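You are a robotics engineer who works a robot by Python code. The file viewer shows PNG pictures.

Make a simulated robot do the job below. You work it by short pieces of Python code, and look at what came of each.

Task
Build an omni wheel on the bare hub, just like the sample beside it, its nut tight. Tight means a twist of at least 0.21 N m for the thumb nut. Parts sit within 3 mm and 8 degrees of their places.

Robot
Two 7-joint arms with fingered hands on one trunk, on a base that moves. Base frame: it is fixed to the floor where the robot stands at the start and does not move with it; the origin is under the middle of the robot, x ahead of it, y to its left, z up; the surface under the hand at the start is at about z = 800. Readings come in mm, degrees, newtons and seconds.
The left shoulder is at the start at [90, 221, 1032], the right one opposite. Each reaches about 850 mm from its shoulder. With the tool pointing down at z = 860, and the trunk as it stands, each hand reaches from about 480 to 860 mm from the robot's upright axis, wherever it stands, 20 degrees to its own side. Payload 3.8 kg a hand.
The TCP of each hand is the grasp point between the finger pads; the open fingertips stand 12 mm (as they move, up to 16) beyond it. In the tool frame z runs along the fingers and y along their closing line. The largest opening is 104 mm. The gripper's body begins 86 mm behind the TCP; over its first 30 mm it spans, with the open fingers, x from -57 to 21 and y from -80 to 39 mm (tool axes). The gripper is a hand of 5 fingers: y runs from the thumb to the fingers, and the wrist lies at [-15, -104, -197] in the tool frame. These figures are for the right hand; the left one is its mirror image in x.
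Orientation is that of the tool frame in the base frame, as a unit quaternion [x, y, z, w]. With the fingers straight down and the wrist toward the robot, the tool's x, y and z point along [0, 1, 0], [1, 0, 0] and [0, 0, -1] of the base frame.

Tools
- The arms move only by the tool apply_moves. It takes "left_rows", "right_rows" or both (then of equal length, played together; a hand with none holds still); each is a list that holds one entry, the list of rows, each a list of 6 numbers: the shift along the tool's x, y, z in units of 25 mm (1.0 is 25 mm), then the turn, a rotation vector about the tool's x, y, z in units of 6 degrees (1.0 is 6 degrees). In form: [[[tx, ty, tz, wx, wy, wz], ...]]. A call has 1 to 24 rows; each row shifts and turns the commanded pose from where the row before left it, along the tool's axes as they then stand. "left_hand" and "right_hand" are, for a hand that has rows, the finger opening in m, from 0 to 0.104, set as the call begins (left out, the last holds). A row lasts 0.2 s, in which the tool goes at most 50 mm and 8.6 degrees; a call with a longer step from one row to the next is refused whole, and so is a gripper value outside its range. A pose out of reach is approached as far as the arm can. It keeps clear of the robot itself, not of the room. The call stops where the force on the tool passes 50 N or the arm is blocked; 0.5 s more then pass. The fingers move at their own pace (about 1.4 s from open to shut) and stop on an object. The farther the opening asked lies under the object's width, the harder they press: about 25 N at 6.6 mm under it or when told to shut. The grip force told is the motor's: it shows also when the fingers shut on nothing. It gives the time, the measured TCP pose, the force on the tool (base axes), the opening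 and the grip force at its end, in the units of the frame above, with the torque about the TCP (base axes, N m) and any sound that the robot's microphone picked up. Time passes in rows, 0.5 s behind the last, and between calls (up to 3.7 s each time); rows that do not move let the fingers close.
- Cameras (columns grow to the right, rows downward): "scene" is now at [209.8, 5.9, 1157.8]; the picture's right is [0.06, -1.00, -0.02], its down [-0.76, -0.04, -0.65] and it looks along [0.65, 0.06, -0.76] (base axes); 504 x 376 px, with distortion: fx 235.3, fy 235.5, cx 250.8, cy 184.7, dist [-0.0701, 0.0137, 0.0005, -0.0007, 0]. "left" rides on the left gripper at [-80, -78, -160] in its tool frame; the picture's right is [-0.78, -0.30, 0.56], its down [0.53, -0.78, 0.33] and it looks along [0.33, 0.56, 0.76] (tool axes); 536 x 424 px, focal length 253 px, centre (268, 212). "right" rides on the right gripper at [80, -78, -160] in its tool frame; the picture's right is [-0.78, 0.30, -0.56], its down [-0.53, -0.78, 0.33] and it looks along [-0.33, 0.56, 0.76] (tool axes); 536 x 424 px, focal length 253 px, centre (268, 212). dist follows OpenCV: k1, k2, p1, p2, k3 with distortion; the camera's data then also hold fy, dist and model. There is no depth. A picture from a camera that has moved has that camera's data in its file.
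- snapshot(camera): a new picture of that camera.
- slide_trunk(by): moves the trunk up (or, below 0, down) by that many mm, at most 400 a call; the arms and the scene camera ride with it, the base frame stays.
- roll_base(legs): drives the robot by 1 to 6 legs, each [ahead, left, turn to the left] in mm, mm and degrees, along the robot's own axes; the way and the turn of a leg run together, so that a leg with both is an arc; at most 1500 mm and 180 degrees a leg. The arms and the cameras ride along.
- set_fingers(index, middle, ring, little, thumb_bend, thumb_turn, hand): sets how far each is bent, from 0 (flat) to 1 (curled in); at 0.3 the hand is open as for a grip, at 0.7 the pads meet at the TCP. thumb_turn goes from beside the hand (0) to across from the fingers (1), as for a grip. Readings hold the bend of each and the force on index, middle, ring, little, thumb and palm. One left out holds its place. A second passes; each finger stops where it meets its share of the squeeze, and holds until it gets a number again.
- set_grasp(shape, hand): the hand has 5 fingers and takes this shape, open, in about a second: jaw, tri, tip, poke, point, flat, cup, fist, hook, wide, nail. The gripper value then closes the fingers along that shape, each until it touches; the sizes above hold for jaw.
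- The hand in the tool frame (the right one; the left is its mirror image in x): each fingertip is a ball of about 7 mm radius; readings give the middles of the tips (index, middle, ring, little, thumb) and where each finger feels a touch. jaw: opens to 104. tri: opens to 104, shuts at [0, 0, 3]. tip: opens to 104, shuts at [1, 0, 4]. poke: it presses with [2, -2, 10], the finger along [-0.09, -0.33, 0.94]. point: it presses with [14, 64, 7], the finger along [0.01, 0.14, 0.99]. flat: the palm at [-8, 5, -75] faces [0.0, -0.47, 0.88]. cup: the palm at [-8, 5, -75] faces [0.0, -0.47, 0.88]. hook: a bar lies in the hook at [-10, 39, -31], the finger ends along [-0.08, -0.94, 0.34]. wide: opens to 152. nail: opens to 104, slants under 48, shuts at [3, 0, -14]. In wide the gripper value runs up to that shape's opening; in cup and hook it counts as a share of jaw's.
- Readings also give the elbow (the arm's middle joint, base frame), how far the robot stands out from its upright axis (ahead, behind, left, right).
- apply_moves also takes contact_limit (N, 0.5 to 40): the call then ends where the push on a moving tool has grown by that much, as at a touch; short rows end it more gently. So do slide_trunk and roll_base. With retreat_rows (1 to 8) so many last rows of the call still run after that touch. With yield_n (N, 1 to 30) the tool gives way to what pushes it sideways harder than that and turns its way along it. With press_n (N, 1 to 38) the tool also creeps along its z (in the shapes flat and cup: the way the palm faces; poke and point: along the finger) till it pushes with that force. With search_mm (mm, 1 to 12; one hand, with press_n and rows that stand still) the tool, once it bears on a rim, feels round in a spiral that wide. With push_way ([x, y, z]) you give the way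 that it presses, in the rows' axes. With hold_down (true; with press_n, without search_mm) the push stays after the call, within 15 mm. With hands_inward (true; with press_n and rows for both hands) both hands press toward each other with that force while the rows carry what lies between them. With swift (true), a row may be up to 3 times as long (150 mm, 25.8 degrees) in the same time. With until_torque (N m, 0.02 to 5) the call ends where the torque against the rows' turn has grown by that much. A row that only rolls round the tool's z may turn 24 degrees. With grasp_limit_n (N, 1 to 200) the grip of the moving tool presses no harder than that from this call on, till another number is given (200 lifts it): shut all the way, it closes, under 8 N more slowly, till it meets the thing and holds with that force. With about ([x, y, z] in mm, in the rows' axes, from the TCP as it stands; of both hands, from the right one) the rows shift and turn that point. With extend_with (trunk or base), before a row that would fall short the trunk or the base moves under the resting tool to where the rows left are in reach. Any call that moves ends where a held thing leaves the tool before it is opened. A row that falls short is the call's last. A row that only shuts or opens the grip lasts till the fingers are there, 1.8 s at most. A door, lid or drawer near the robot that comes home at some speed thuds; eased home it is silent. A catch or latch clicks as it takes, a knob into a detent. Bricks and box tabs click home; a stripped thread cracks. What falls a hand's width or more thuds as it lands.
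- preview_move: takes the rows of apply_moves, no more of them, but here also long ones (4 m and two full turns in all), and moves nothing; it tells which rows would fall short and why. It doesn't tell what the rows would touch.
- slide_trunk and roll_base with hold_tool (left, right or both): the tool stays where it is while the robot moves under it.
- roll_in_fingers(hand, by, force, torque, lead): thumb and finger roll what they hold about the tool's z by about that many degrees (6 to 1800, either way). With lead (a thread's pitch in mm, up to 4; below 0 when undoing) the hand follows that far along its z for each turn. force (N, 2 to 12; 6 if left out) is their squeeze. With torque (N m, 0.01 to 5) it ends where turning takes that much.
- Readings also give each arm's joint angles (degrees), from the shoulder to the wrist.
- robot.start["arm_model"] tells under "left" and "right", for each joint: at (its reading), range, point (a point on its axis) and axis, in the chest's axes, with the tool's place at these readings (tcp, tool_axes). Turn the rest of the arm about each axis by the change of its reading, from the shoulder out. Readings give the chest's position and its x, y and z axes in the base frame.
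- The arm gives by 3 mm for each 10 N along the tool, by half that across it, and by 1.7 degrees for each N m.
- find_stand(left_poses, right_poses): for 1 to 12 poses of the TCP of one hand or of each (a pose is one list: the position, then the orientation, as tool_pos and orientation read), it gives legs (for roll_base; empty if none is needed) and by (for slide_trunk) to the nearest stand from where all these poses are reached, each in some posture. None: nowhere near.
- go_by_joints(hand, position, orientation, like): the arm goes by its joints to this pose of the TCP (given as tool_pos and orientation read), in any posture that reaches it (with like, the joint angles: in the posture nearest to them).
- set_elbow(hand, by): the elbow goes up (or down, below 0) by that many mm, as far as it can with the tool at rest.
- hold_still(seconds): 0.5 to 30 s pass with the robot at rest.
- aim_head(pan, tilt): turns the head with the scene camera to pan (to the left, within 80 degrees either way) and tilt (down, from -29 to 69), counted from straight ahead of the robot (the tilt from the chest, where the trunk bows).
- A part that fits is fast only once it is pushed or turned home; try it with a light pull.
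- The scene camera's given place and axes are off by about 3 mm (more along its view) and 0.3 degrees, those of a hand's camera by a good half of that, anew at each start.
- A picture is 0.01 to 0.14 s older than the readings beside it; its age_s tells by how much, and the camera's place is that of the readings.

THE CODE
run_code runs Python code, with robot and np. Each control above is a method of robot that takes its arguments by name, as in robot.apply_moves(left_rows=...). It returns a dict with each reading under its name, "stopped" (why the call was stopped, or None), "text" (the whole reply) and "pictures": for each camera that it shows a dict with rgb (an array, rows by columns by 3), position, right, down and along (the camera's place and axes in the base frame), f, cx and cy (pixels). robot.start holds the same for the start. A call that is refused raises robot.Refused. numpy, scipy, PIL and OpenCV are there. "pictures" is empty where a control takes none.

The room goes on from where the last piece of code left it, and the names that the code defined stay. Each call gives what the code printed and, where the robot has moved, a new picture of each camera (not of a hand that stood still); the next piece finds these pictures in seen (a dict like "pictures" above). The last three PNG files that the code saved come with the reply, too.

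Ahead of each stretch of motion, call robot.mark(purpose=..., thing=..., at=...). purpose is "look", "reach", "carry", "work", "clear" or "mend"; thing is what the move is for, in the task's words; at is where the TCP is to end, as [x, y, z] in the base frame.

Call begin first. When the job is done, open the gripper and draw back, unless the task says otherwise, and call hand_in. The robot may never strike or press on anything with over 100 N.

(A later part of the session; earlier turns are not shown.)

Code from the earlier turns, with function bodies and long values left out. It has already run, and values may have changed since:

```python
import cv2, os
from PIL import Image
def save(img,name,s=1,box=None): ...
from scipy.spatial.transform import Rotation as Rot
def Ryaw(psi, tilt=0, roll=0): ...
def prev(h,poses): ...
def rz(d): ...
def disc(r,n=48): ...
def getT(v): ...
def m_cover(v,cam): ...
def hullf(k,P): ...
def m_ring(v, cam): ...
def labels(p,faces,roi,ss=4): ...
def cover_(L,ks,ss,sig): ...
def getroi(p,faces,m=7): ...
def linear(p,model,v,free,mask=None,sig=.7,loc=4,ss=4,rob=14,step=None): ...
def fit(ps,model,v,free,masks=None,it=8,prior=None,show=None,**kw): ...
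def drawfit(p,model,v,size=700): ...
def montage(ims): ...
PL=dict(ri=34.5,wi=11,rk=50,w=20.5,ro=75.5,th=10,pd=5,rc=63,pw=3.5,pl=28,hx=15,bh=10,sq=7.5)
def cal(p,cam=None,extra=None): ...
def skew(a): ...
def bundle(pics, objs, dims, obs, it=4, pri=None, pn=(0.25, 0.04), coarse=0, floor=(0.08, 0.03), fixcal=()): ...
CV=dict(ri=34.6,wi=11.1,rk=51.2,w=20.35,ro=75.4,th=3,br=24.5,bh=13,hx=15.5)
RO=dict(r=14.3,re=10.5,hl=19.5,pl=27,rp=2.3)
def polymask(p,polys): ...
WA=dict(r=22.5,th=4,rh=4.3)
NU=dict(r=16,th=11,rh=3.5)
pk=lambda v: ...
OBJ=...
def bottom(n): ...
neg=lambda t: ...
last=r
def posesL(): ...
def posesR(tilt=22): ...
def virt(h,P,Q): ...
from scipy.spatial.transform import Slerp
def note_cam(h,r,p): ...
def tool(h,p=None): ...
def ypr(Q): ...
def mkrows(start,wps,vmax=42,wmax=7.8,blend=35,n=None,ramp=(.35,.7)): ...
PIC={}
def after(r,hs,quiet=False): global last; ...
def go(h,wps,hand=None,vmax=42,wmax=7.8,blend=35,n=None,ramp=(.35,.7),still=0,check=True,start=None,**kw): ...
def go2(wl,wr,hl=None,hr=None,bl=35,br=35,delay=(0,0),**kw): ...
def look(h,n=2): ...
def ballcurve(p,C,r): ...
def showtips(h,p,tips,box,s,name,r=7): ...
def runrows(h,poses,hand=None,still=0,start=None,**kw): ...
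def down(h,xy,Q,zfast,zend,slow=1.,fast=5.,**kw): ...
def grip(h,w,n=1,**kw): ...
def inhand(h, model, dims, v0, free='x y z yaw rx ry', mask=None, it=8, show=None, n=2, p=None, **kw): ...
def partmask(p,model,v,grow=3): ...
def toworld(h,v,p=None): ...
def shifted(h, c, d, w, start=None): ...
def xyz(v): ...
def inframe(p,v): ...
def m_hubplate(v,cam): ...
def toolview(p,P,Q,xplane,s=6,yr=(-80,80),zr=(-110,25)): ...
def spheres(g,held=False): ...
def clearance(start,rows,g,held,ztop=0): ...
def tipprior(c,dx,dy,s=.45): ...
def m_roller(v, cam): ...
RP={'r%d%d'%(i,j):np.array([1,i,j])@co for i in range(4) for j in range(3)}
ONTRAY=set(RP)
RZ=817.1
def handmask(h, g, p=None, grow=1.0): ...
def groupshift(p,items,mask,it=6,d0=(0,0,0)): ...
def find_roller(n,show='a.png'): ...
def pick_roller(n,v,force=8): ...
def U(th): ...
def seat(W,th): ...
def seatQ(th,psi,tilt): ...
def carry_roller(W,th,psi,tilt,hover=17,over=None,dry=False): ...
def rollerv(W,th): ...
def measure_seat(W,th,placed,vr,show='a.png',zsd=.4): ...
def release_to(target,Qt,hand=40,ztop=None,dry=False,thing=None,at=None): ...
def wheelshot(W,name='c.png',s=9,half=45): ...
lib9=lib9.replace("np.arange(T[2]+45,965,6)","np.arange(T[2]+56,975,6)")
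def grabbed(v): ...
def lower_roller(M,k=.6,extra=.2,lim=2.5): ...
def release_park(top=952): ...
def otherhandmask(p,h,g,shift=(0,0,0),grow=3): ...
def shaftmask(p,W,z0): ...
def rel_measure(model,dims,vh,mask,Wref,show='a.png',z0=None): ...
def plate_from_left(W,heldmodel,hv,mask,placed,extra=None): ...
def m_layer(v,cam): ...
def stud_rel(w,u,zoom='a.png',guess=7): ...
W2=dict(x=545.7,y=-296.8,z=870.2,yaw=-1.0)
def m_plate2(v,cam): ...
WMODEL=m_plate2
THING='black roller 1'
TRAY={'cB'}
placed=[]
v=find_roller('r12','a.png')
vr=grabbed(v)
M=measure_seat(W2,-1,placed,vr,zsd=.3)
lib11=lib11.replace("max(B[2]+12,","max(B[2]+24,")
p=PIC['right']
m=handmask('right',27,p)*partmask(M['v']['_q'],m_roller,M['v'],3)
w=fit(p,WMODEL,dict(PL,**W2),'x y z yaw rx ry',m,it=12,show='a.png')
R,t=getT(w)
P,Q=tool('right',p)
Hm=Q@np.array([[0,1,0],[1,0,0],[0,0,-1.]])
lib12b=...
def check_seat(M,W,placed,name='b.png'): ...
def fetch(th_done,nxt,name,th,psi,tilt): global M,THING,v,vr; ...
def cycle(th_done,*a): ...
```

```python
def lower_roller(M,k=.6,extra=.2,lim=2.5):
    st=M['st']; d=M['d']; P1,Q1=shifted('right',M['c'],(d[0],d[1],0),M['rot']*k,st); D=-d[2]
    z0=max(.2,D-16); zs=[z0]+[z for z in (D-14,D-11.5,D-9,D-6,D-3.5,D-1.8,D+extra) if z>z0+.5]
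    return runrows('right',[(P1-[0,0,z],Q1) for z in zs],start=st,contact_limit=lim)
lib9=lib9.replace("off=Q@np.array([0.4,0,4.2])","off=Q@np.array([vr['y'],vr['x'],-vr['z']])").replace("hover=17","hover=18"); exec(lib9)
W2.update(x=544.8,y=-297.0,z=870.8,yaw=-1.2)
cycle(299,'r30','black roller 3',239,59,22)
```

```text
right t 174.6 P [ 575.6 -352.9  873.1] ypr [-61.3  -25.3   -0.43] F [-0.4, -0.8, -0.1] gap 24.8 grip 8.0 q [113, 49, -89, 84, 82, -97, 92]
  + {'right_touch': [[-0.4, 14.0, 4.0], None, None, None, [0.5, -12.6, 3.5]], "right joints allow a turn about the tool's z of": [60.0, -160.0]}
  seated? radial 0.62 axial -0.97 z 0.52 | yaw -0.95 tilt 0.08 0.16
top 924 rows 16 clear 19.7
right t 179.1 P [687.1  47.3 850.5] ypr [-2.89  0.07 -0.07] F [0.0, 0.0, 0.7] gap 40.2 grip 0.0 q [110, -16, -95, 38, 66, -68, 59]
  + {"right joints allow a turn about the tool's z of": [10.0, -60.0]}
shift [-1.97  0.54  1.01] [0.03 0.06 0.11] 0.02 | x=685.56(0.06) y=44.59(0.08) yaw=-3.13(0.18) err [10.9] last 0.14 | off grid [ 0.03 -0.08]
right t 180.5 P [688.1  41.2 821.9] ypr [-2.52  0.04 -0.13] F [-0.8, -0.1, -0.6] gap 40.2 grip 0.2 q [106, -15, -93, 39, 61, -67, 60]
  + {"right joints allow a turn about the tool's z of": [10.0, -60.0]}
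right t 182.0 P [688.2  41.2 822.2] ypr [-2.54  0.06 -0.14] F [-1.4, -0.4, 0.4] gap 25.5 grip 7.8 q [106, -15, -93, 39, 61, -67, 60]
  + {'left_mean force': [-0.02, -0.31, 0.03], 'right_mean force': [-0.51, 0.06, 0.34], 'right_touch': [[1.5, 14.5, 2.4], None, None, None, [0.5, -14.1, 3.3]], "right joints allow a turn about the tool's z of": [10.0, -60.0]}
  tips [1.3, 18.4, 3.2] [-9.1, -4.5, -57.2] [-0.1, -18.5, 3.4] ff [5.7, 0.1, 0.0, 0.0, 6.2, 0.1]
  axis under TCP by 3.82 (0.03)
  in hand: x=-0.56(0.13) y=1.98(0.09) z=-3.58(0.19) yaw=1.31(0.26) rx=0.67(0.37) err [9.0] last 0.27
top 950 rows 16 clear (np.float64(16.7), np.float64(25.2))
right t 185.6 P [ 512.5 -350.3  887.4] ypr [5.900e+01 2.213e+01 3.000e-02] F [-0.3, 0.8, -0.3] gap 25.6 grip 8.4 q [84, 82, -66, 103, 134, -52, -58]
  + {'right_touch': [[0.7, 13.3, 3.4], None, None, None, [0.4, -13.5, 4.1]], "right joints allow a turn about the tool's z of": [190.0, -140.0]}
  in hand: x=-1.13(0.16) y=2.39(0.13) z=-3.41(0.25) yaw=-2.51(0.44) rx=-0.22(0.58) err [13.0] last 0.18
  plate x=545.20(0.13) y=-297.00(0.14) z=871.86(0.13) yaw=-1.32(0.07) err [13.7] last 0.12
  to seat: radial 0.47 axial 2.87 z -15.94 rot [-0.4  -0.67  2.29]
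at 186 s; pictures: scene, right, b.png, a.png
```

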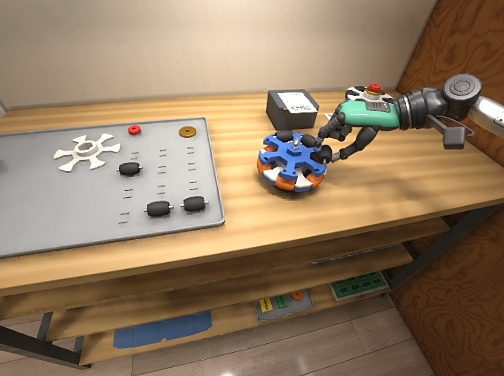

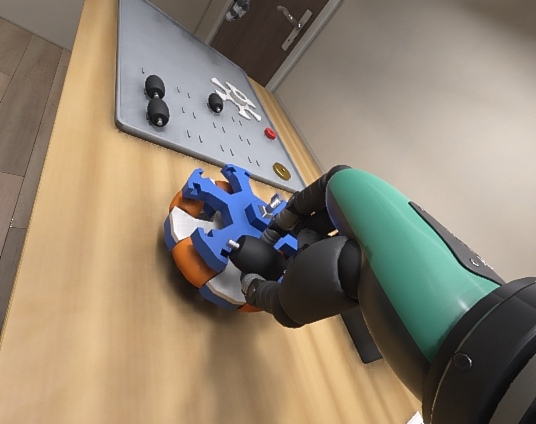

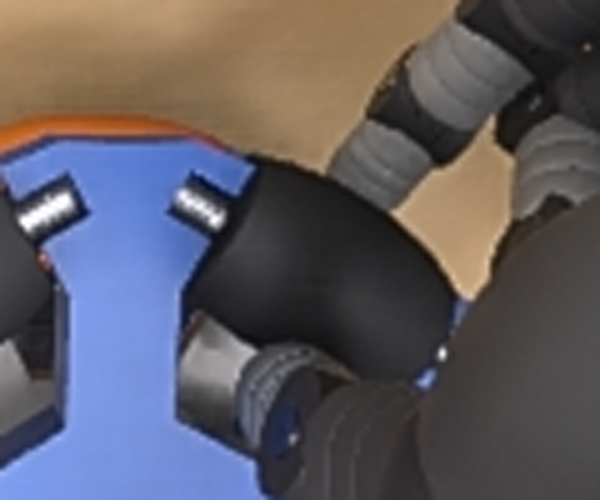

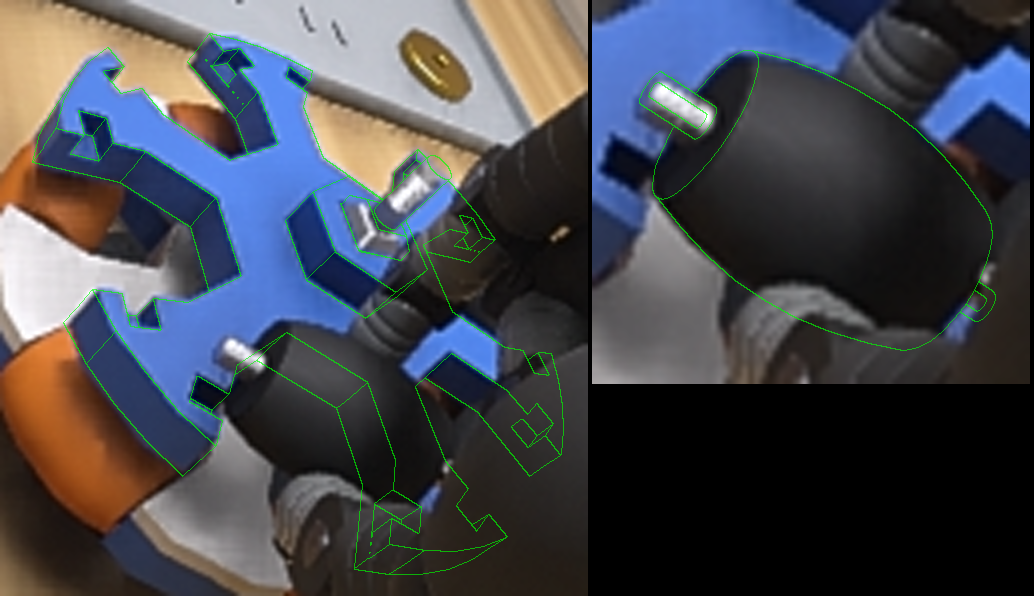

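```python
ims=[]
for q in (vr['_q'],M['v']['_q']):
    q=dict(q); q['rgb']=(255*(q['rgb']/255.)**.55).astype(np.uint8)
    ims.append(montage([drawfit(q,m_roller,vr,760)]))
Image.fromarray(montage(ims)).save('a.png')
```

```text
at 186 s; pictures: a.png
```

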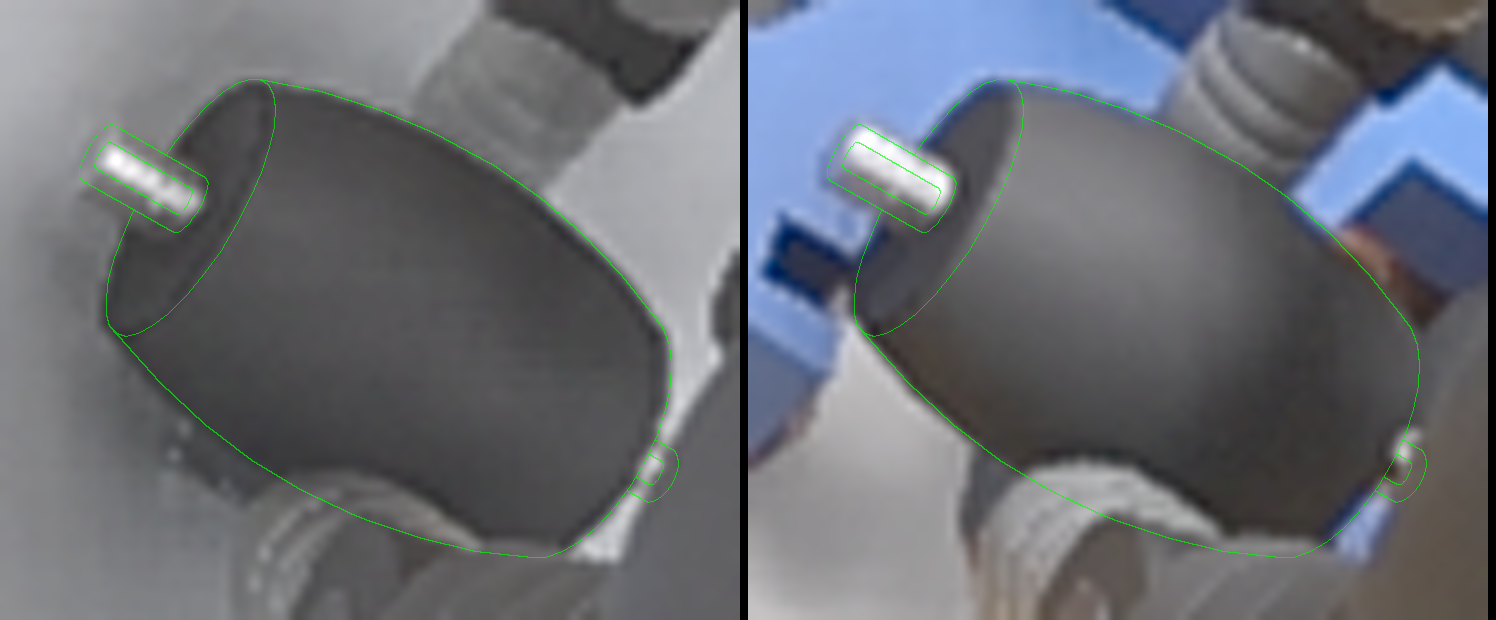

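```python
lib14=r'''
def pinmask(q,v):
    return partmask(q,lambda v,c:[(1,P) for k,P in m_roller(v,c) if k in(2,4)],v,2)
def measure_seat(W,th,placed,vr,show='a.png',zsd=.3):
    p=look('right',2); m=handmask('right',last['right_finger_gap'],p); P,Q=tool('right',p)
    v=inhand('right',m_roller,RO,{k:vr.get(k,0) for k in ('x','y','z','yaw','rx')},'x y z yaw rx',m*pinmask(vr['_q'],vr),p=p,it=7,prior=dict(z=.15,x=.5,y=.8,yaw=.6,rx=.6))
    Hm=Q@np.array([[0,1,0],[1,0,0],[0,0,-1.]]); R,t=getT(v); c=P+Hm@t; ax=Hm@R[:,1]
    m2=m*partmask(v['_q'],m_roller,v,2)
    for t_ in placed: m2=m2*partmask(p,m_roller,rollerv(W,t_),4)
    w=fit(p,WMODEL,dict(PL,**W),'x y z yaw',m2,it=9); print('  plate',w['_txt'])
    th2=w['yaw']+60*round((th-W['yaw'])/60); d=seat(w,th2)-c; tn=U(th2+90); ax=ax*np.sign(ax@tn); rot=np.degrees(np.cross(ax,tn))
    print('  to seat: radial %.2f axial %.2f z %.2f rot'%(d@U(th2),d@tn,d[2]),np.round(rot,2))
    if show: Image.fromarray(montage([drawfit(p,WMODEL,w,560),drawfit(v['_q'],m_roller,v,450)])).save(show)
    return dict(v=v,w=w,c=c,d=d,rot=rot,st=(P,Q),th=th2)
'''
exec(lib14); open('lib14.py','w').write(lib14)
M=measure_seat(W2,239,placed,vr)
assert abs(M['v']['yaw']-vr['yaw'])<2
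cycle(239,'r02','black roller 4',179,-1,18)
```

```text
in hand: x=-0.76(0.14) y=2.30(0.13) z=-3.59(0.14) yaw=1.16(0.35) rx=0.23(0.49) err [11.3] last 0.12
  plate x=545.17(0.12) y=-297.01(0.12) z=871.90(0.12) yaw=-1.30(0.07) err [13.5] last 0.07
  to seat: radial 0.91 axial 2.57 z -15.87 rot [ 0.1   0.16 -1.45]
right t 188.0 P [ 515.9 -354.3  874.7] ypr [5.803e+01 2.194e+01 1.000e-02] F [-0.5, 0.5, 0.5] gap 24.6 grip 7.9 q [82, 82, -67, 103, 134, -50, -60]
STOPPED stopped in row 8 (right hand): the force on the tool changed by as much as was asked; the commanded pose now lies on the row's line, as far along as the tool got
  + {'right_touch': [[1.4, 14.7, 2.8], None, None, None, [1.5, -12.9, 2.3]], "right joints allow a turn about the tool's z of": [190.0, -140.0], 'stopped in row 8 (right hand)': "the force on the tool changed by as much as was asked; the commanded pose now lies on the row's line, as far along as the tool got"}
  seated? radial -0.16 axial -0.61 z -2.48 | yaw -0.71 tilt 0.36 -0.06
Traceback (most recent call last):
  File "code67", line 20, in <module>
    cycle(239,'r02','black roller 4',179,-1,18)
    ~~~~~^^^^^^^^^^^^^^^^^^^^^^^^^^^^^^^^^^^^^^
  File "code64", line 24, in cycle
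    assert abs(e[2])<1.6 and np.abs(e[:2]).max()<1.5,e
           ^^^^^^^^^^^^^^^^^^^^^^^^^^^^^^^^^^^^^^^^^
AssertionError: [-0.16216354 -0.60702177 -2.47965161]
at 188 s; pictures: scene, right, a.png, b.png
```

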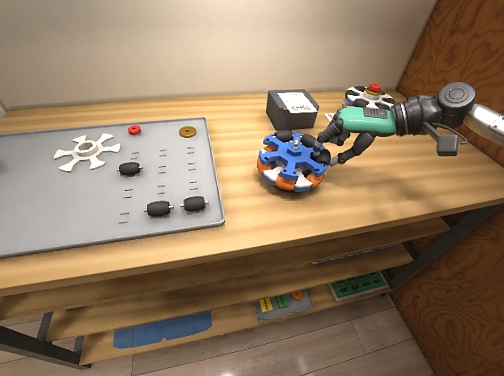

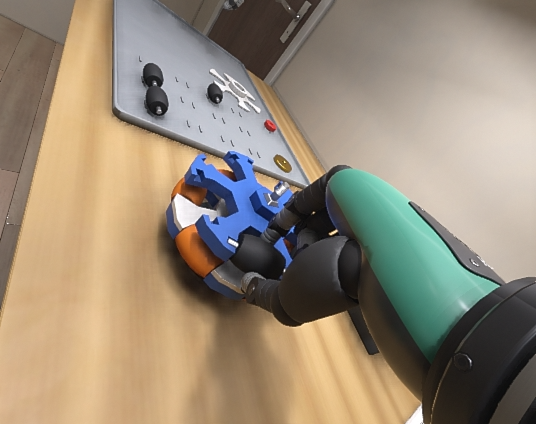

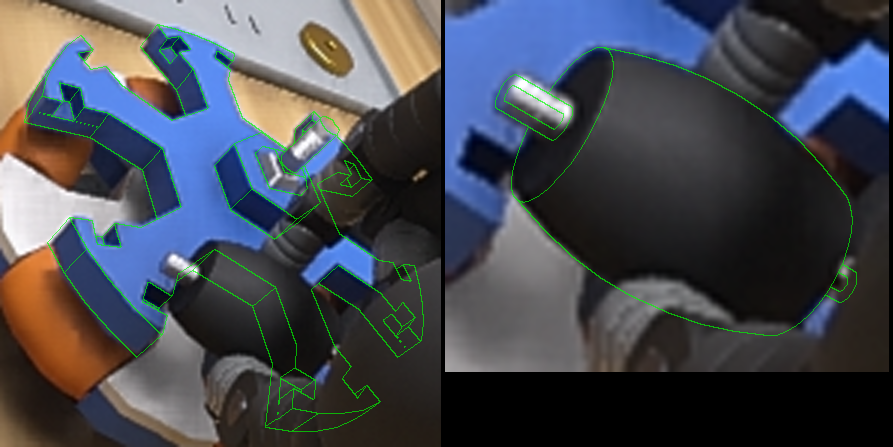

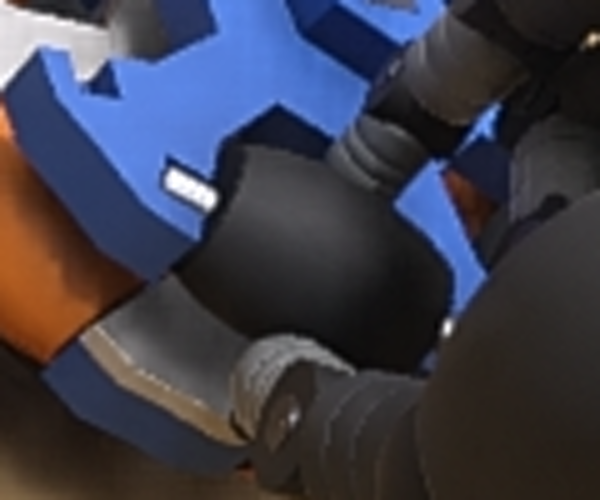

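```python
st=tool('right'); P,Q=st; sh=U(239+90)*(-.4)
r=runrows('right',[(P+sh-[0,0,z],Q) for z in (.6,1.3,2.0,2.7)],start=st,contact_limit=3.5)
e=check_seat(M,W2,placed); print(r['right_finger forces'])
```

```text
right t 189.3 P [ 514.6 -353.2  871. ] ypr [5.813e+01 2.196e+01 2.000e-02] F [0.0, 1.0, -0.1] gap 26.6 grip 7.9 q [82, 82, -67, 103, 134, -50, -60]
  + {'right_touch': [[1.7, 14.8, 3.8], None, None, None, [1.0, -13.3, 3.0]], "right joints allow a turn about the tool's z of": [190.0, -140.0]}
  seated? radial -0.60 axial -0.66 z 0.43 | yaw -1.32 tilt -0.19 -0.15
[6.2, 0.1, 0.0, 0.0, 5.7, 0.0]
at 189 s; pictures: scene, right, b.png
```

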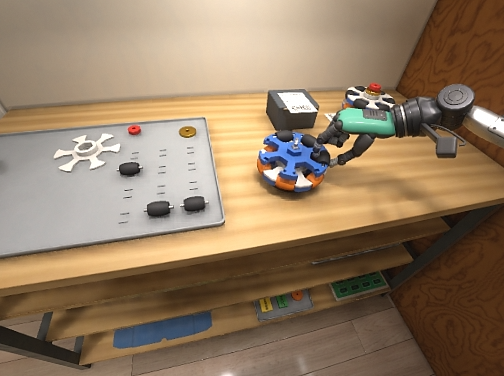

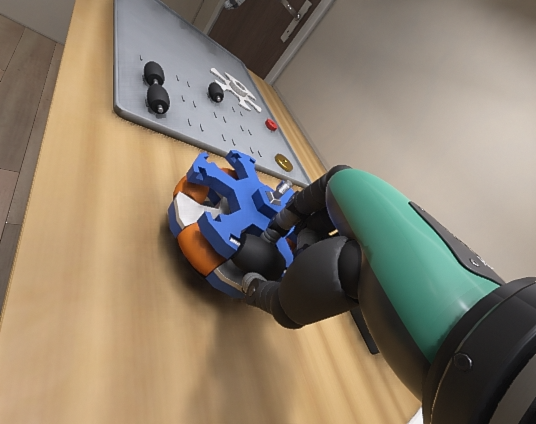

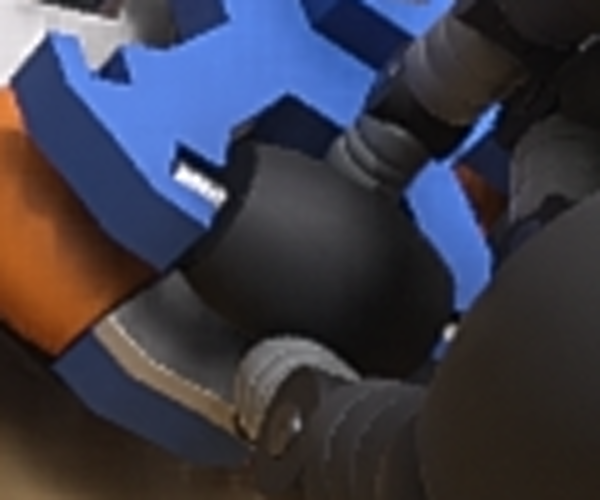

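```python
fetch(239,'r02','black roller 4',179,-1,18)
```

```text
top 923 rows 15 clear 15.6
right t 193.5 P [495.5 -82.2 852. ] ypr [-2.8  -0.11  0.18] F [0.6, 0.1, -0.2] gap 41.9 grip 0.1 q [100, 28, -82, 117, 51, -94, 84]
  + {"right joints allow a turn about the tool's z of": [130.0, -230.0]}
shift [ 0.67 -0.05  0.94] [0.07 0.05 0.11] 0.02 | x=495.17(0.08) y=-80.92(0.08) yaw=-3.49(0.19) err [12.4] last 0.17 | off grid [-0.01  0.12]
right t 194.9 P [496.6 -80.7 824.2] ypr [-2.7  -0.07  0.16] F [-0.3, -0.3, -0.4] gap 41.9 grip 0.0 q [98, 28, -84, 117, 47, -92, 84]
  + {"right joints allow a turn about the tool's z of": [100.0, -230.0]}
right t 196.4 P [496.7 -80.6 823.7] ypr [-2.69 -0.09  0.16] F [0.2, 0.0, -0.3] gap 26.2 grip 7.4 q [97, 28, -84, 117, 47, -92, 84]
  + {'left_mean force': [0.1, -0.11, 0.03], 'right_mean force': [0.09, -0.08, -0.02], 'right_touch': [[-0.3, 14.0, 3.7], None, None, None, [0.7, -13.5, 2.1]], "right joints allow a turn about the tool's z of": [100.0, -230.0]}
  tips [-0.2, 17.8, 4.0] [-7.2, -4.2, -54.9] [0.3, -18.9, 2.3] ff [6.7, 0.0, 0.0, 0.0, 6.7, 0.0]
  axis under TCP by 3.95 (0.13)
  in hand: x=-1.41(0.12) y=-0.65(0.11) z=-3.96(0.19) yaw=-0.79(0.27) rx=1.06(0.46) err [9.9] last 0.19
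top 927 rows 10 clear (np.float64(39.1), np.float64(17.1))
right t 198.9 P [ 480.1 -294.   888. ] ypr [-0.79 17.84 -0.1 ] F [0.0, 0.3, -1.1] gap 25.5 grip 8.4 q [92, 80, -74, 143, 41, -68, 68]
  + {'right_touch': [[-0.3, 13.4, 3.9], None, None, None, [0.0, -14.0, 2.0]], "right joints allow a turn about the tool's z of": [100.0, -230.0]}
  in hand: x=-1.52(0.11) y=-0.15(0.15) z=-3.96(0.14) yaw=-0.98(0.34) rx=1.08(0.48) err [11.5] last 0.17
  plate x=545.10(0.14) y=-298.07(0.06) z=871.85(0.12) yaw=-1.38(0.08) err [13.5] last 0.05
  to seat: radial -2.59 axial 2.32 z -15.90 rot [-1.23  0.03  0.01]
at 199 s; pictures: scene, right, a.png
```

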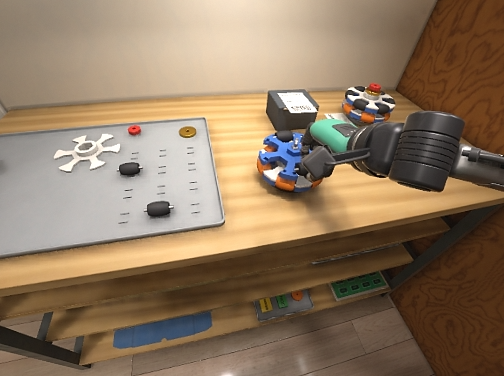

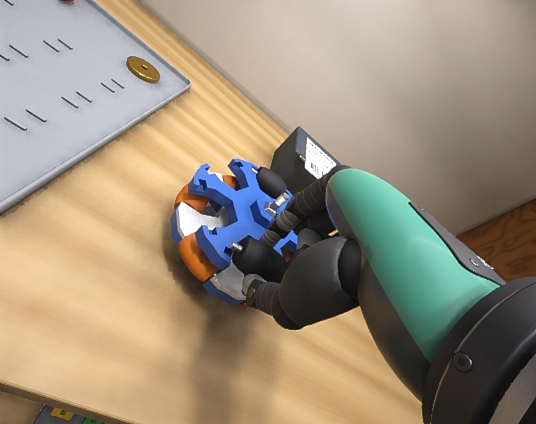

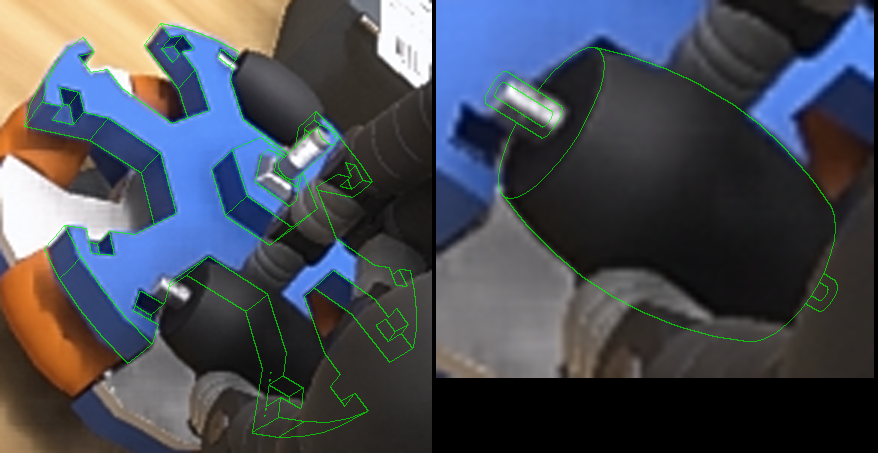

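```python
def nudge(M,dy):
    ex=M['st'][1][:,0]*dy; M['c']=M['c']+ex; M['d']=M['d']-ex; M['v']['y']+=dy
nudge(M,-.55)
cycle(179,'r01','black roller 5',119,-61,22)
```

```text
right t 200.5 P [ 482.7 -296.4  883.5] ypr [-0.64 18.09 -0.76] F [-0.4, -0.4, 1.7] gap 25.5 grip 8.0 q [91, 80, -74, 143, 39, -67, 68]
STOPPED stopped in row 6 (right hand): the force on the tool changed by as much as was asked; the commanded pose now lies on the row's line, as far along as the tool got
  + {'right_touch': [[0.0, 13.8, 3.6], None, None, None, [0.7, -14.2, 2.1]], "right joints allow a turn about the tool's z of": [100.0, -230.0], 'stopped in row 6 (right hand)': "the force on the tool changed by as much as was asked; the commanded pose now lies on the row's line, as far along as the tool got"}
  seated? radial 0.66 axial 0.62 z -11.33 | yaw 0.63 tilt 0.03 -0.28
Traceback (most recent call last):
  File "code70", line 5, in <module>
    cycle(179,'r01','black roller 5',119,-61,22)
    ~~~~~^^^^^^^^^^^^^^^^^^^^^^^^^^^^^^^^^^^^^^^
  File "code64", line 24, in cycle
    assert abs(e[2])<1.6 and np.abs(e[:2]).max()<1.5,e
           ^^^^^^^^^^^^^^^^^^^^^^^^^^^^^^^^^^^^^^^^^
AssertionError: [  0.66411466   0.61531277 -11.3313247 ]
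at 200 s; pictures: scene, right, b.png
```

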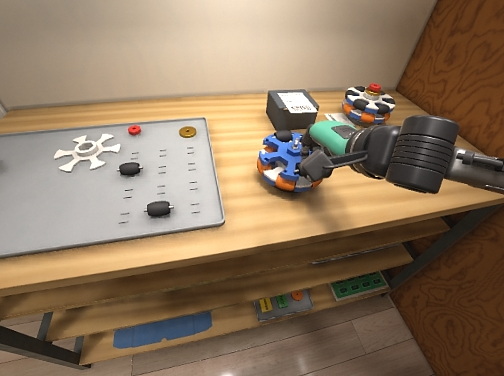

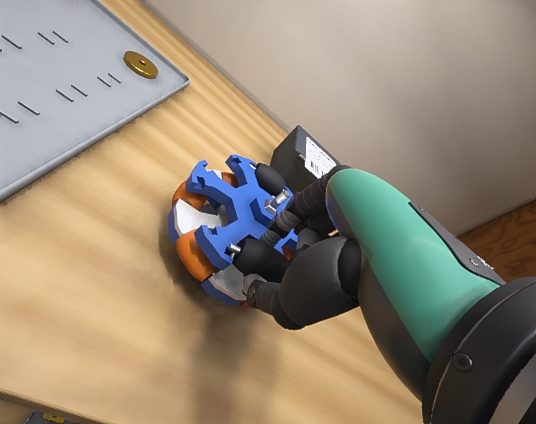

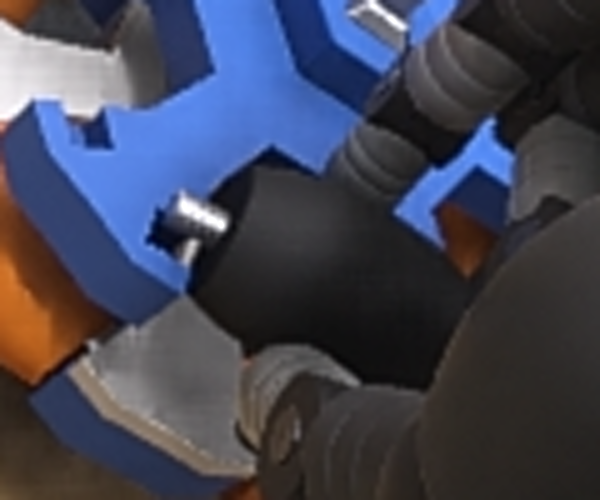

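```python
p=look('right',3); m=handmask('right',25.5,p)
v2=inhand('right',m_roller,RO,dict({k:M['v'][k] for k in ('x','y','z','yaw')},rx=-5),'x y z yaw rx',m,p=p,it=12,prior=dict(z=.4,x=.5,y=1,yaw=2,rx=8))
w=fit(p,WMODEL,dict(PL,**dict(W2,yaw=0)),'x y z yaw rx ry',m*partmask(v2['_q'],m_roller,v2,3)*partmask(p,m_roller,rollerv(W2,-1),4),it=12,prior=dict(rx=1,ry=1)); print(w['_txt'])
q=dict(v2['_q']); q['rgb']=(255*(q['rgb']/255.)**.55).astype(np.uint8)
q0=dict(M['v']['_q']); q0['rgb']=(255*(q0['rgb']/255.)**.55).astype(np.uint8)
Image.fromarray(montage([drawfit(q0,m_roller,M['v'],700),drawfit(q,m_roller,v2,700)])).save('a.png')
Image.fromarray(drawfit(p,WMODEL,w,800)).save('b.png')
R,t=getT(w); P,Q=tool('right',p); Hm=Q@np.array([[0,1,0],[1,0,0],[0,0,-1.]]); c=P+Hm@xyz(v2); ax=Hm@getT(v2)[0][:,1]
print('centre',rz(-180)@R.T@(c-t),'axis',rz(-180)@R.T@ax)
```

```text
in hand: x=-1.03(0.20) y=-0.22(0.15) z=-3.85(0.30) yaw=1.04(0.39) rx=-3.97(0.67) err [14.3] last 0.15
x=544.58(0.12) y=-297.06(0.05) z=872.14(0.10) yaw=0.65(0.09) rx=0.17(0.12) ry=-0.26(0.07) err [13.1] last 0.03
centre [61.60658208 -1.12934862  7.66197704] axis [-0.0262882  -0.99578437 -0.08787731]
at 200 s; pictures: a.png, b.png
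```

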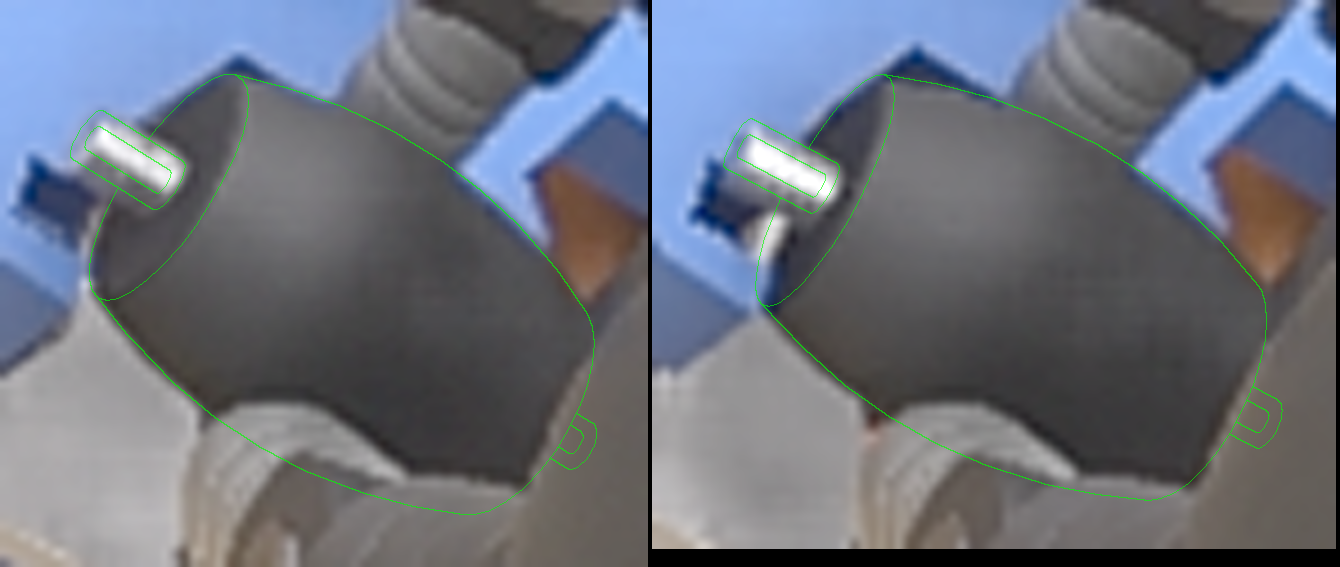

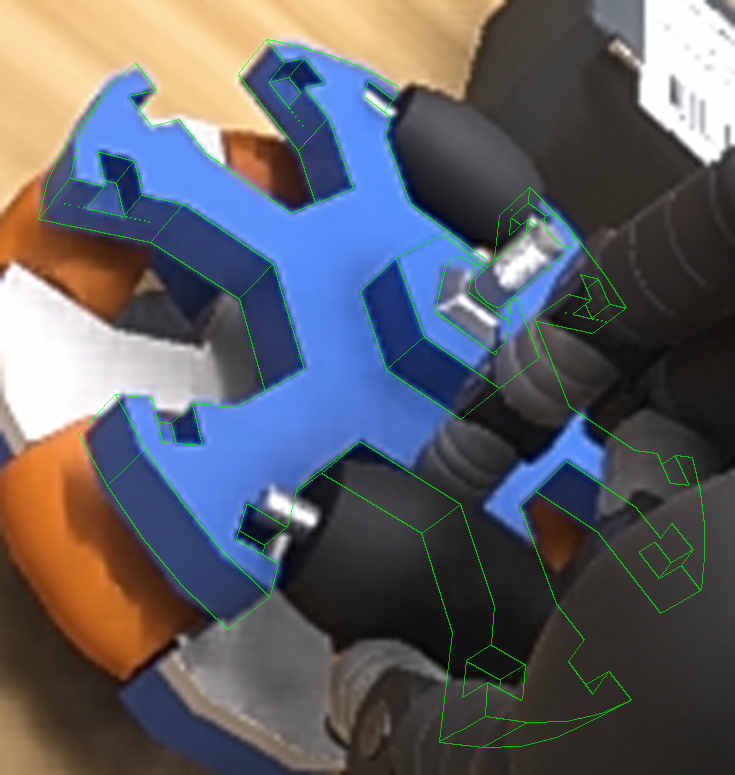

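```python
robot.mark(purpose="mend",thing="black roller 4",at=[482.5,-296,872])
st=tool('right'); P1,Q1=shifted('right',c,(-.5,0.3,5.5),(6,0,0.5),st); sl=Slerp([0,1],Rot.from_matrix([st[1],Q1]))
ps=[(st[0]+[0,0,3],st[1]),(st[0]+(P1-st[0])*.8,sl(.5).as_matrix()),(P1,Q1)]
print(prev('right',[(P1,Q1),(P1-[0,0,17],Q1)])['text'][:200])
r=runrows('right',ps,start=st,still=1)
p=look('right',3); m=handmask('right',25.5,p)
ims=[]
for rx,y in ((-5,-.3),(-9,-1.)):
    v2=inhand('right',m_roller,RO,dict(x=-1.3,y=y,z=-3.9,yaw=0,rx=rx),'x y z yaw rx',m,p=p,it=12,prior=dict(z=.3,x=.5,y=1,yaw=1.5,rx=8))
q=dict(v2['_q']); q['rgb']=(255*(q['rgb']/255.)**.55).astype(np.uint8)
im=drawfit(q,m_roller,v2,760); roi=getroi(q,m_roller(v2,q['position'])); raw=cv2.resize(np.ascontiguousarray(q['rgb'][roi[1]:roi[3],roi[0]:roi[2]]),(im.shape[1],im.shape[0]),interpolation=cv2.INTER_CUBIC)
Image.fromarray(montage([im,raw])).save('a.png')
```

```text
every row is in reach
right fingertips at the last pose, as now bent (base frame): [[500.0, -297.0, 875.0], [461.0, -310.0, 927.0], [457.0, -327.0, 932.0], [455.0, -340.0, 935.0], [465.0, -296.0, 865.
right t 201.4 P [ 483.4 -298.4  889.2] ypr [-0.33 18.01  4.88] F [1.6, 0.8, -0.2] gap 25.4 grip 8.1 q [91, 84, -73, 142, 43, -61, 69]
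  + {'right_touch': [[0.0, 13.9, 3.7], None, None, None, [-0.4, -14.2, 2.2]], "right joints allow a turn about the tool's z of": [100.0, -230.0]}
  in hand: x=-1.73(0.17) y=-0.39(0.13) z=-3.76(0.26) yaw=-1.46(0.41) rx=0.43(0.74) err [13.3] last 0.13
  in hand: x=-1.65(0.17) y=-0.43(0.14) z=-3.71(0.25) yaw=-1.22(0.43) rx=-0.26(0.67) err [13.0] last 0.23
at 201 s; pictures: scene, right, a.png
```

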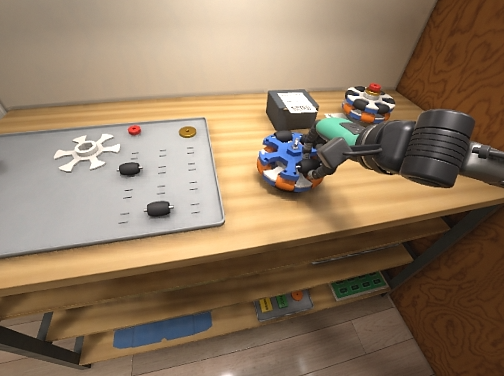

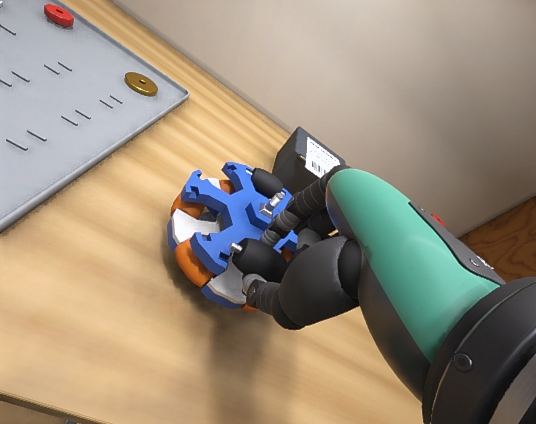

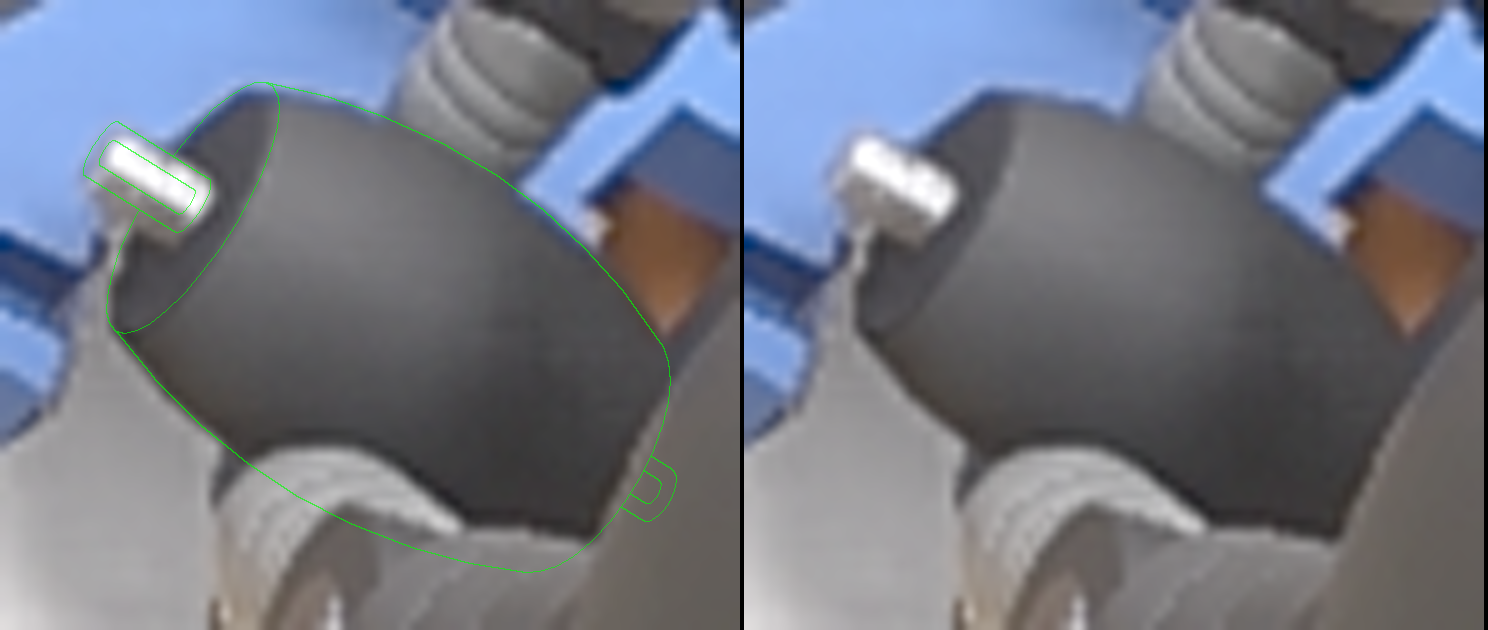

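```python
lib15=r'''
def m_roller2(v,cam):
    R,t=getT(v); c=R.T@(cam-t); d=disc(1,32)
    ring=lambda r,y: np.c_[r*d[:,0],np.full(len(d),y),r*d[:,1]]@R.T+t
    ys=np.linspace(-1,1,9); body=np.vstack([ring(v['r']-(v['r']-v['re'])*y*y,y*v['hl']) for y in ys])
    a0=np.arctan2(c[2],c[0]); f=[]
    def pin(s):
        if s<0: return [hullf(2,np.vstack([ring(v['rp'],s*v['hl']),ring(v['rp'],s*v['pl'])]))]
        g=[]; e=a0+np.arcsin(np.linspace(-1,1,5))
        for i in range(4):
            a=np.linspace(e[i],e[i+1],4); arc=lambda y: np.c_[v['rp']*np.cos(a),np.full(4,y),v['rp']*np.sin(a)]
            g.append((10+i,[np.vstack([arc(v['hl']),arc(v['pl'])[::-1]])@R.T+t]))
        return g+[hullf(4,ring(v['rp'],v['pl']))]
    return pin(-1)+[hullf(1,body),hullf(6,ring(v['re'],v['hl']))]+pin(1)
'''
exec(lib15); open('lib15.py','w').write(lib15)
def gam(p,g=.6):
    q=dict(p); q['rgb']=(255*(p['rgb']/255.)**g).astype(np.uint8); return q
res=[]
for nm,q in (('tray',vr['_q']),('hover',M['v']['_q']),('now',v2['_q'])):
    a=fit(gam(q),m_roller2,dict(RO,x=-1.4,y=-.6,z=-3.95,yaw=-.8,rx=0),'x y z yaw rx',m,it=10,prior=dict(z=.2,x=.6,y=1,yaw=1.5,rx=6),loc=2.5); print(nm,a['_txt']); res.append((a,q))
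Image.fromarray(montage([drawfit(gam(q),m_roller2,a,520) for a,q in res])).save('a.png')
v3=res[-1][0]; v3['_q']=v2['_q']
w=fit(p,WMODEL,dict(PL,**dict(W2,yaw=0.5)),'x y z yaw',m*partmask(v2['_q'],m_roller,v3,3)*partmask(p,m_roller,rollerv(W2,-1),4),it=12); print(w['_txt'])
R,t=getT(w); P,Q=tool('right',p); Hm=Q@np.array([[0,1,0],[1,0,0],[0,0,-1.]]); c=P+Hm@xyz(v3); ax=Hm@getT(v3)[0][:,1]
print('centre',rz(-180)@R.T@(c-t),'axis',rz(-180)@R.T@ax)
```

```text
tray x=-1.61(0.09) y=-0.57(0.08) z=-3.92(0.16) yaw=-0.07(0.20) rx=0.01(0.29) err [8.8] last 0.02
hover x=-1.56(0.12) y=-0.25(0.12) z=-3.94(0.17) yaw=-0.24(0.34) rx=1.33(0.44) err [11.7] last 0.09
now x=-1.62(0.13) y=-0.68(0.11) z=-3.89(0.18) yaw=-0.26(0.21) rx=-1.58(0.38) err [10.7] last 0.06
x=544.88(0.13) y=-297.55(0.05) z=872.07(0.11) yaw=0.49(0.07) err [13.3] last 0.09
centre [61.84308025  0.65949727 12.87067999] axis [-0.02718689 -0.99776015  0.0611192 ]
at 201 s; pictures: a.png
```

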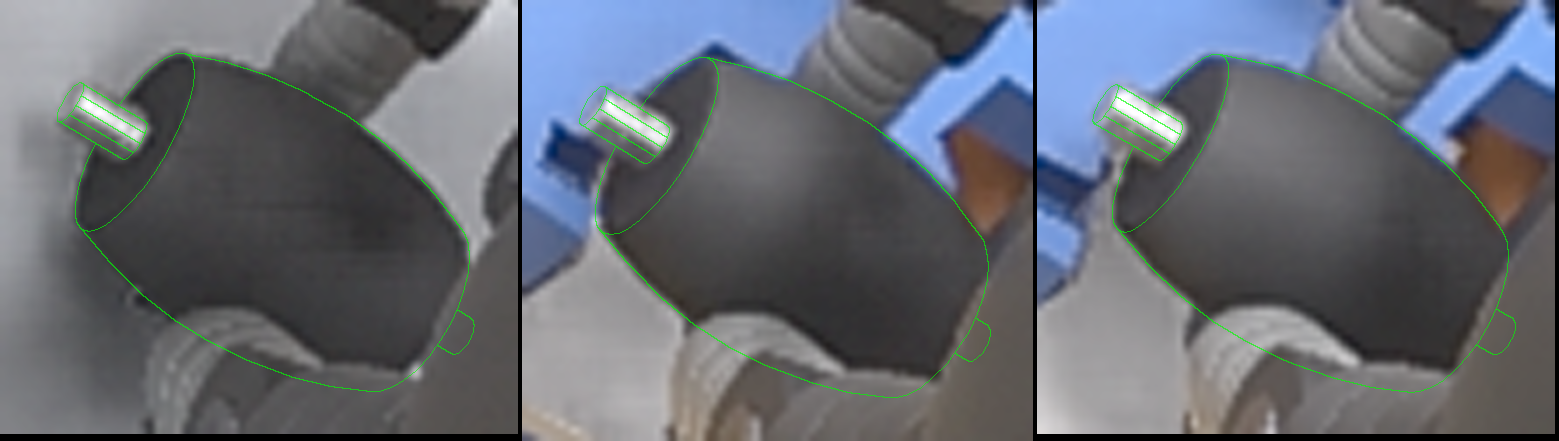

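```python
lib16=r'''
def measure_seat(W,th,placed,vr,show='a.png',zsd=.3):
    p=look('right',2); m=handmask('right',last['right_finger_gap'],p); P,Q=tool('right',p)
    v=inhand('right',m_roller2,RO,{k:vr.get(k,0) for k in ('x','y','z','yaw','rx')},'x y z yaw rx',m,p=dict(p,raw=gam(p['raw'])),it=8,prior=dict(z=.15,x=.5,y=.35,yaw=1,rx=1),loc=2.5)
    Hm=Q@np.array([[0,1,0],[1,0,0],[0,0,-1.]]); R,t=getT(v); c=P+Hm@t; ax=Hm@R[:,1]
    m2=m*partmask(v['_q'],m_roller,v,2)
    for t_ in placed: m2=m2*partmask(p,m_roller,rollerv(W,W['yaw']+60*round((t_-W['yaw'])/60)),4)
    w=fit(p,WMODEL,dict(PL,**W),'x y z yaw',m2,it=9); print('  plate',w['_txt'])
    th2=w['yaw']+60*round((th-W['yaw'])/60); d=seat(w,th2)-c; tn=U(th2+90); ax=ax*np.sign(ax@tn); rot=np.degrees(np.cross(ax,tn))
    print('  to seat: radial %.2f axial %.2f z %.2f rot'%(d@U(th2),d@tn,d[2]),np.round(rot,2))
    if show: Image.fromarray(montage([drawfit(p,WMODEL,w,560),drawfit(v['_q'],m_roller2,v,450)])).save(show)
    return dict(v=v,w=w,c=c,d=d,rot=rot,st=(P,Q),th=th2)
def grabbed(v):
    p=look('right',2); m=handmask('right',last['right_finger_gap'],p); P,Q=tool('right',p)
    items=[(m_roller,dict(RO,x=RP[k][0],y=RP[k][1],z=RZ,yaw=-2.6)) for k in ONTRAY]+[(m_ring,dict(WA,**OBJ['wa']['v'])),(m_ring,dict(NU,**OBJ['nut']['v']))]
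    if 'cB' in TRAY: items+=[(m_cover,dict(CV,**OBJ['cB']['v']))]
    d,sd,ls=groupshift(p,items,m,it=8); z=RZ+d[2]-P[2]; print('  axis under TCP by %.2f (%.2f)'%(-z,sd[2]))
    return inhand('right',m_roller2,RO,dict(x=0,y=0.2,z=z,yaw=0),'x y z yaw rx',m,p=dict(p,raw=gam(p['raw'])),it=9,prior=dict(z=.25,yaw=2,rx=1),loc=2.5)
'''
exec(lib16); open('lib16.py','w').write(lib16)
W2.update(yaw=0.5,z=871.5)
th2=w['yaw']+180; d=seat(w,th2)-c; tn=U(th2+90); a_=ax*np.sign(ax@tn); rot=np.degrees(np.cross(a_,tn)); print(d,rot)
st=tool('right'); P1,Q1=shifted('right',c,(d[0],d[1]*.5,-.3),rot*.7,st)
r=runrows('right',[(P1,Q1)],start=st,still=2)
M=measure_seat(W2,180.5,placed,v3)
```

```text
[ -0.92254616   0.65160346 -16.82067999] [-3.50174317 -0.03005504  1.55769429]
right t 202.1 P [ 483.4 -296.3  887.8] ypr [ 0.64 17.92  2.76] F [0.3, -0.8, -1.1] gap 25.4 grip 7.8 q [91, 83, -73, 142, 43, -62, 68]
  + {'left_mean force': [-0.45, -0.05, -0.18], 'right_mean force': [0.01, -0.13, -0.23], 'right_touch': [[-0.3, 13.9, 4.7], None, None, None, [-0.4, -14.2, 2.4]], "right joints allow a turn about the tool's z of": [100.0, -230.0]}
  in hand: x=-1.58(0.11) y=-0.73(0.09) z=-3.91(0.13) yaw=-0.04(0.25) rx=-1.52(0.38) err [11.1] last 0.13
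  plate x=545.02(0.13) y=-297.25(0.05) z=872.29(0.10) yaw=0.37(0.08) err [13.6] last 0.01
  to seat: radial 0.81 axial 0.83 z -15.25 rot [-1.35 -0.01  0.24]
at 202 s; pictures: scene, a.png
```

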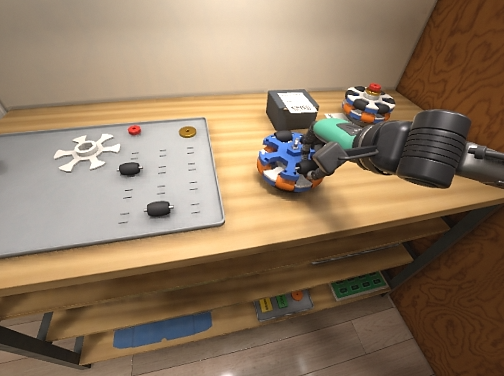

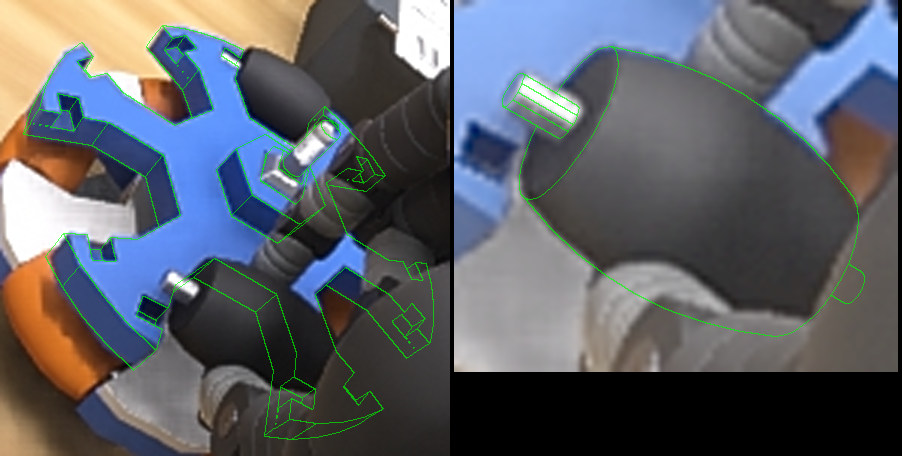

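```python
robot.mark(purpose="carry",thing="black roller 4",at=[482.5,-297,872])
M['d'][:2]*=.7
r=lower_roller(M,k=0,extra=-.5); e=check_seat(M,W2,placed)
```

```text
right t 204.2 P [ 482.5 -297.1  873.9] ypr [ 0.7  17.94  2.77] F [-0.6, 0.3, 1.6] gap 24.1 grip 7.9 q [89, 83, -74, 142, 40, -60, 69]
  + {'right_touch': [[-0.2, 13.5, 4.3], None, None, None, [0.0, -13.9, 3.0]], "right joints allow a turn about the tool's z of": [100.0, -230.0]}
  seated? radial -0.12 axial 0.09 z -1.41 | yaw 0.63 tilt -0.18 -0.09
at 204 s; pictures: scene, right, b.png
```

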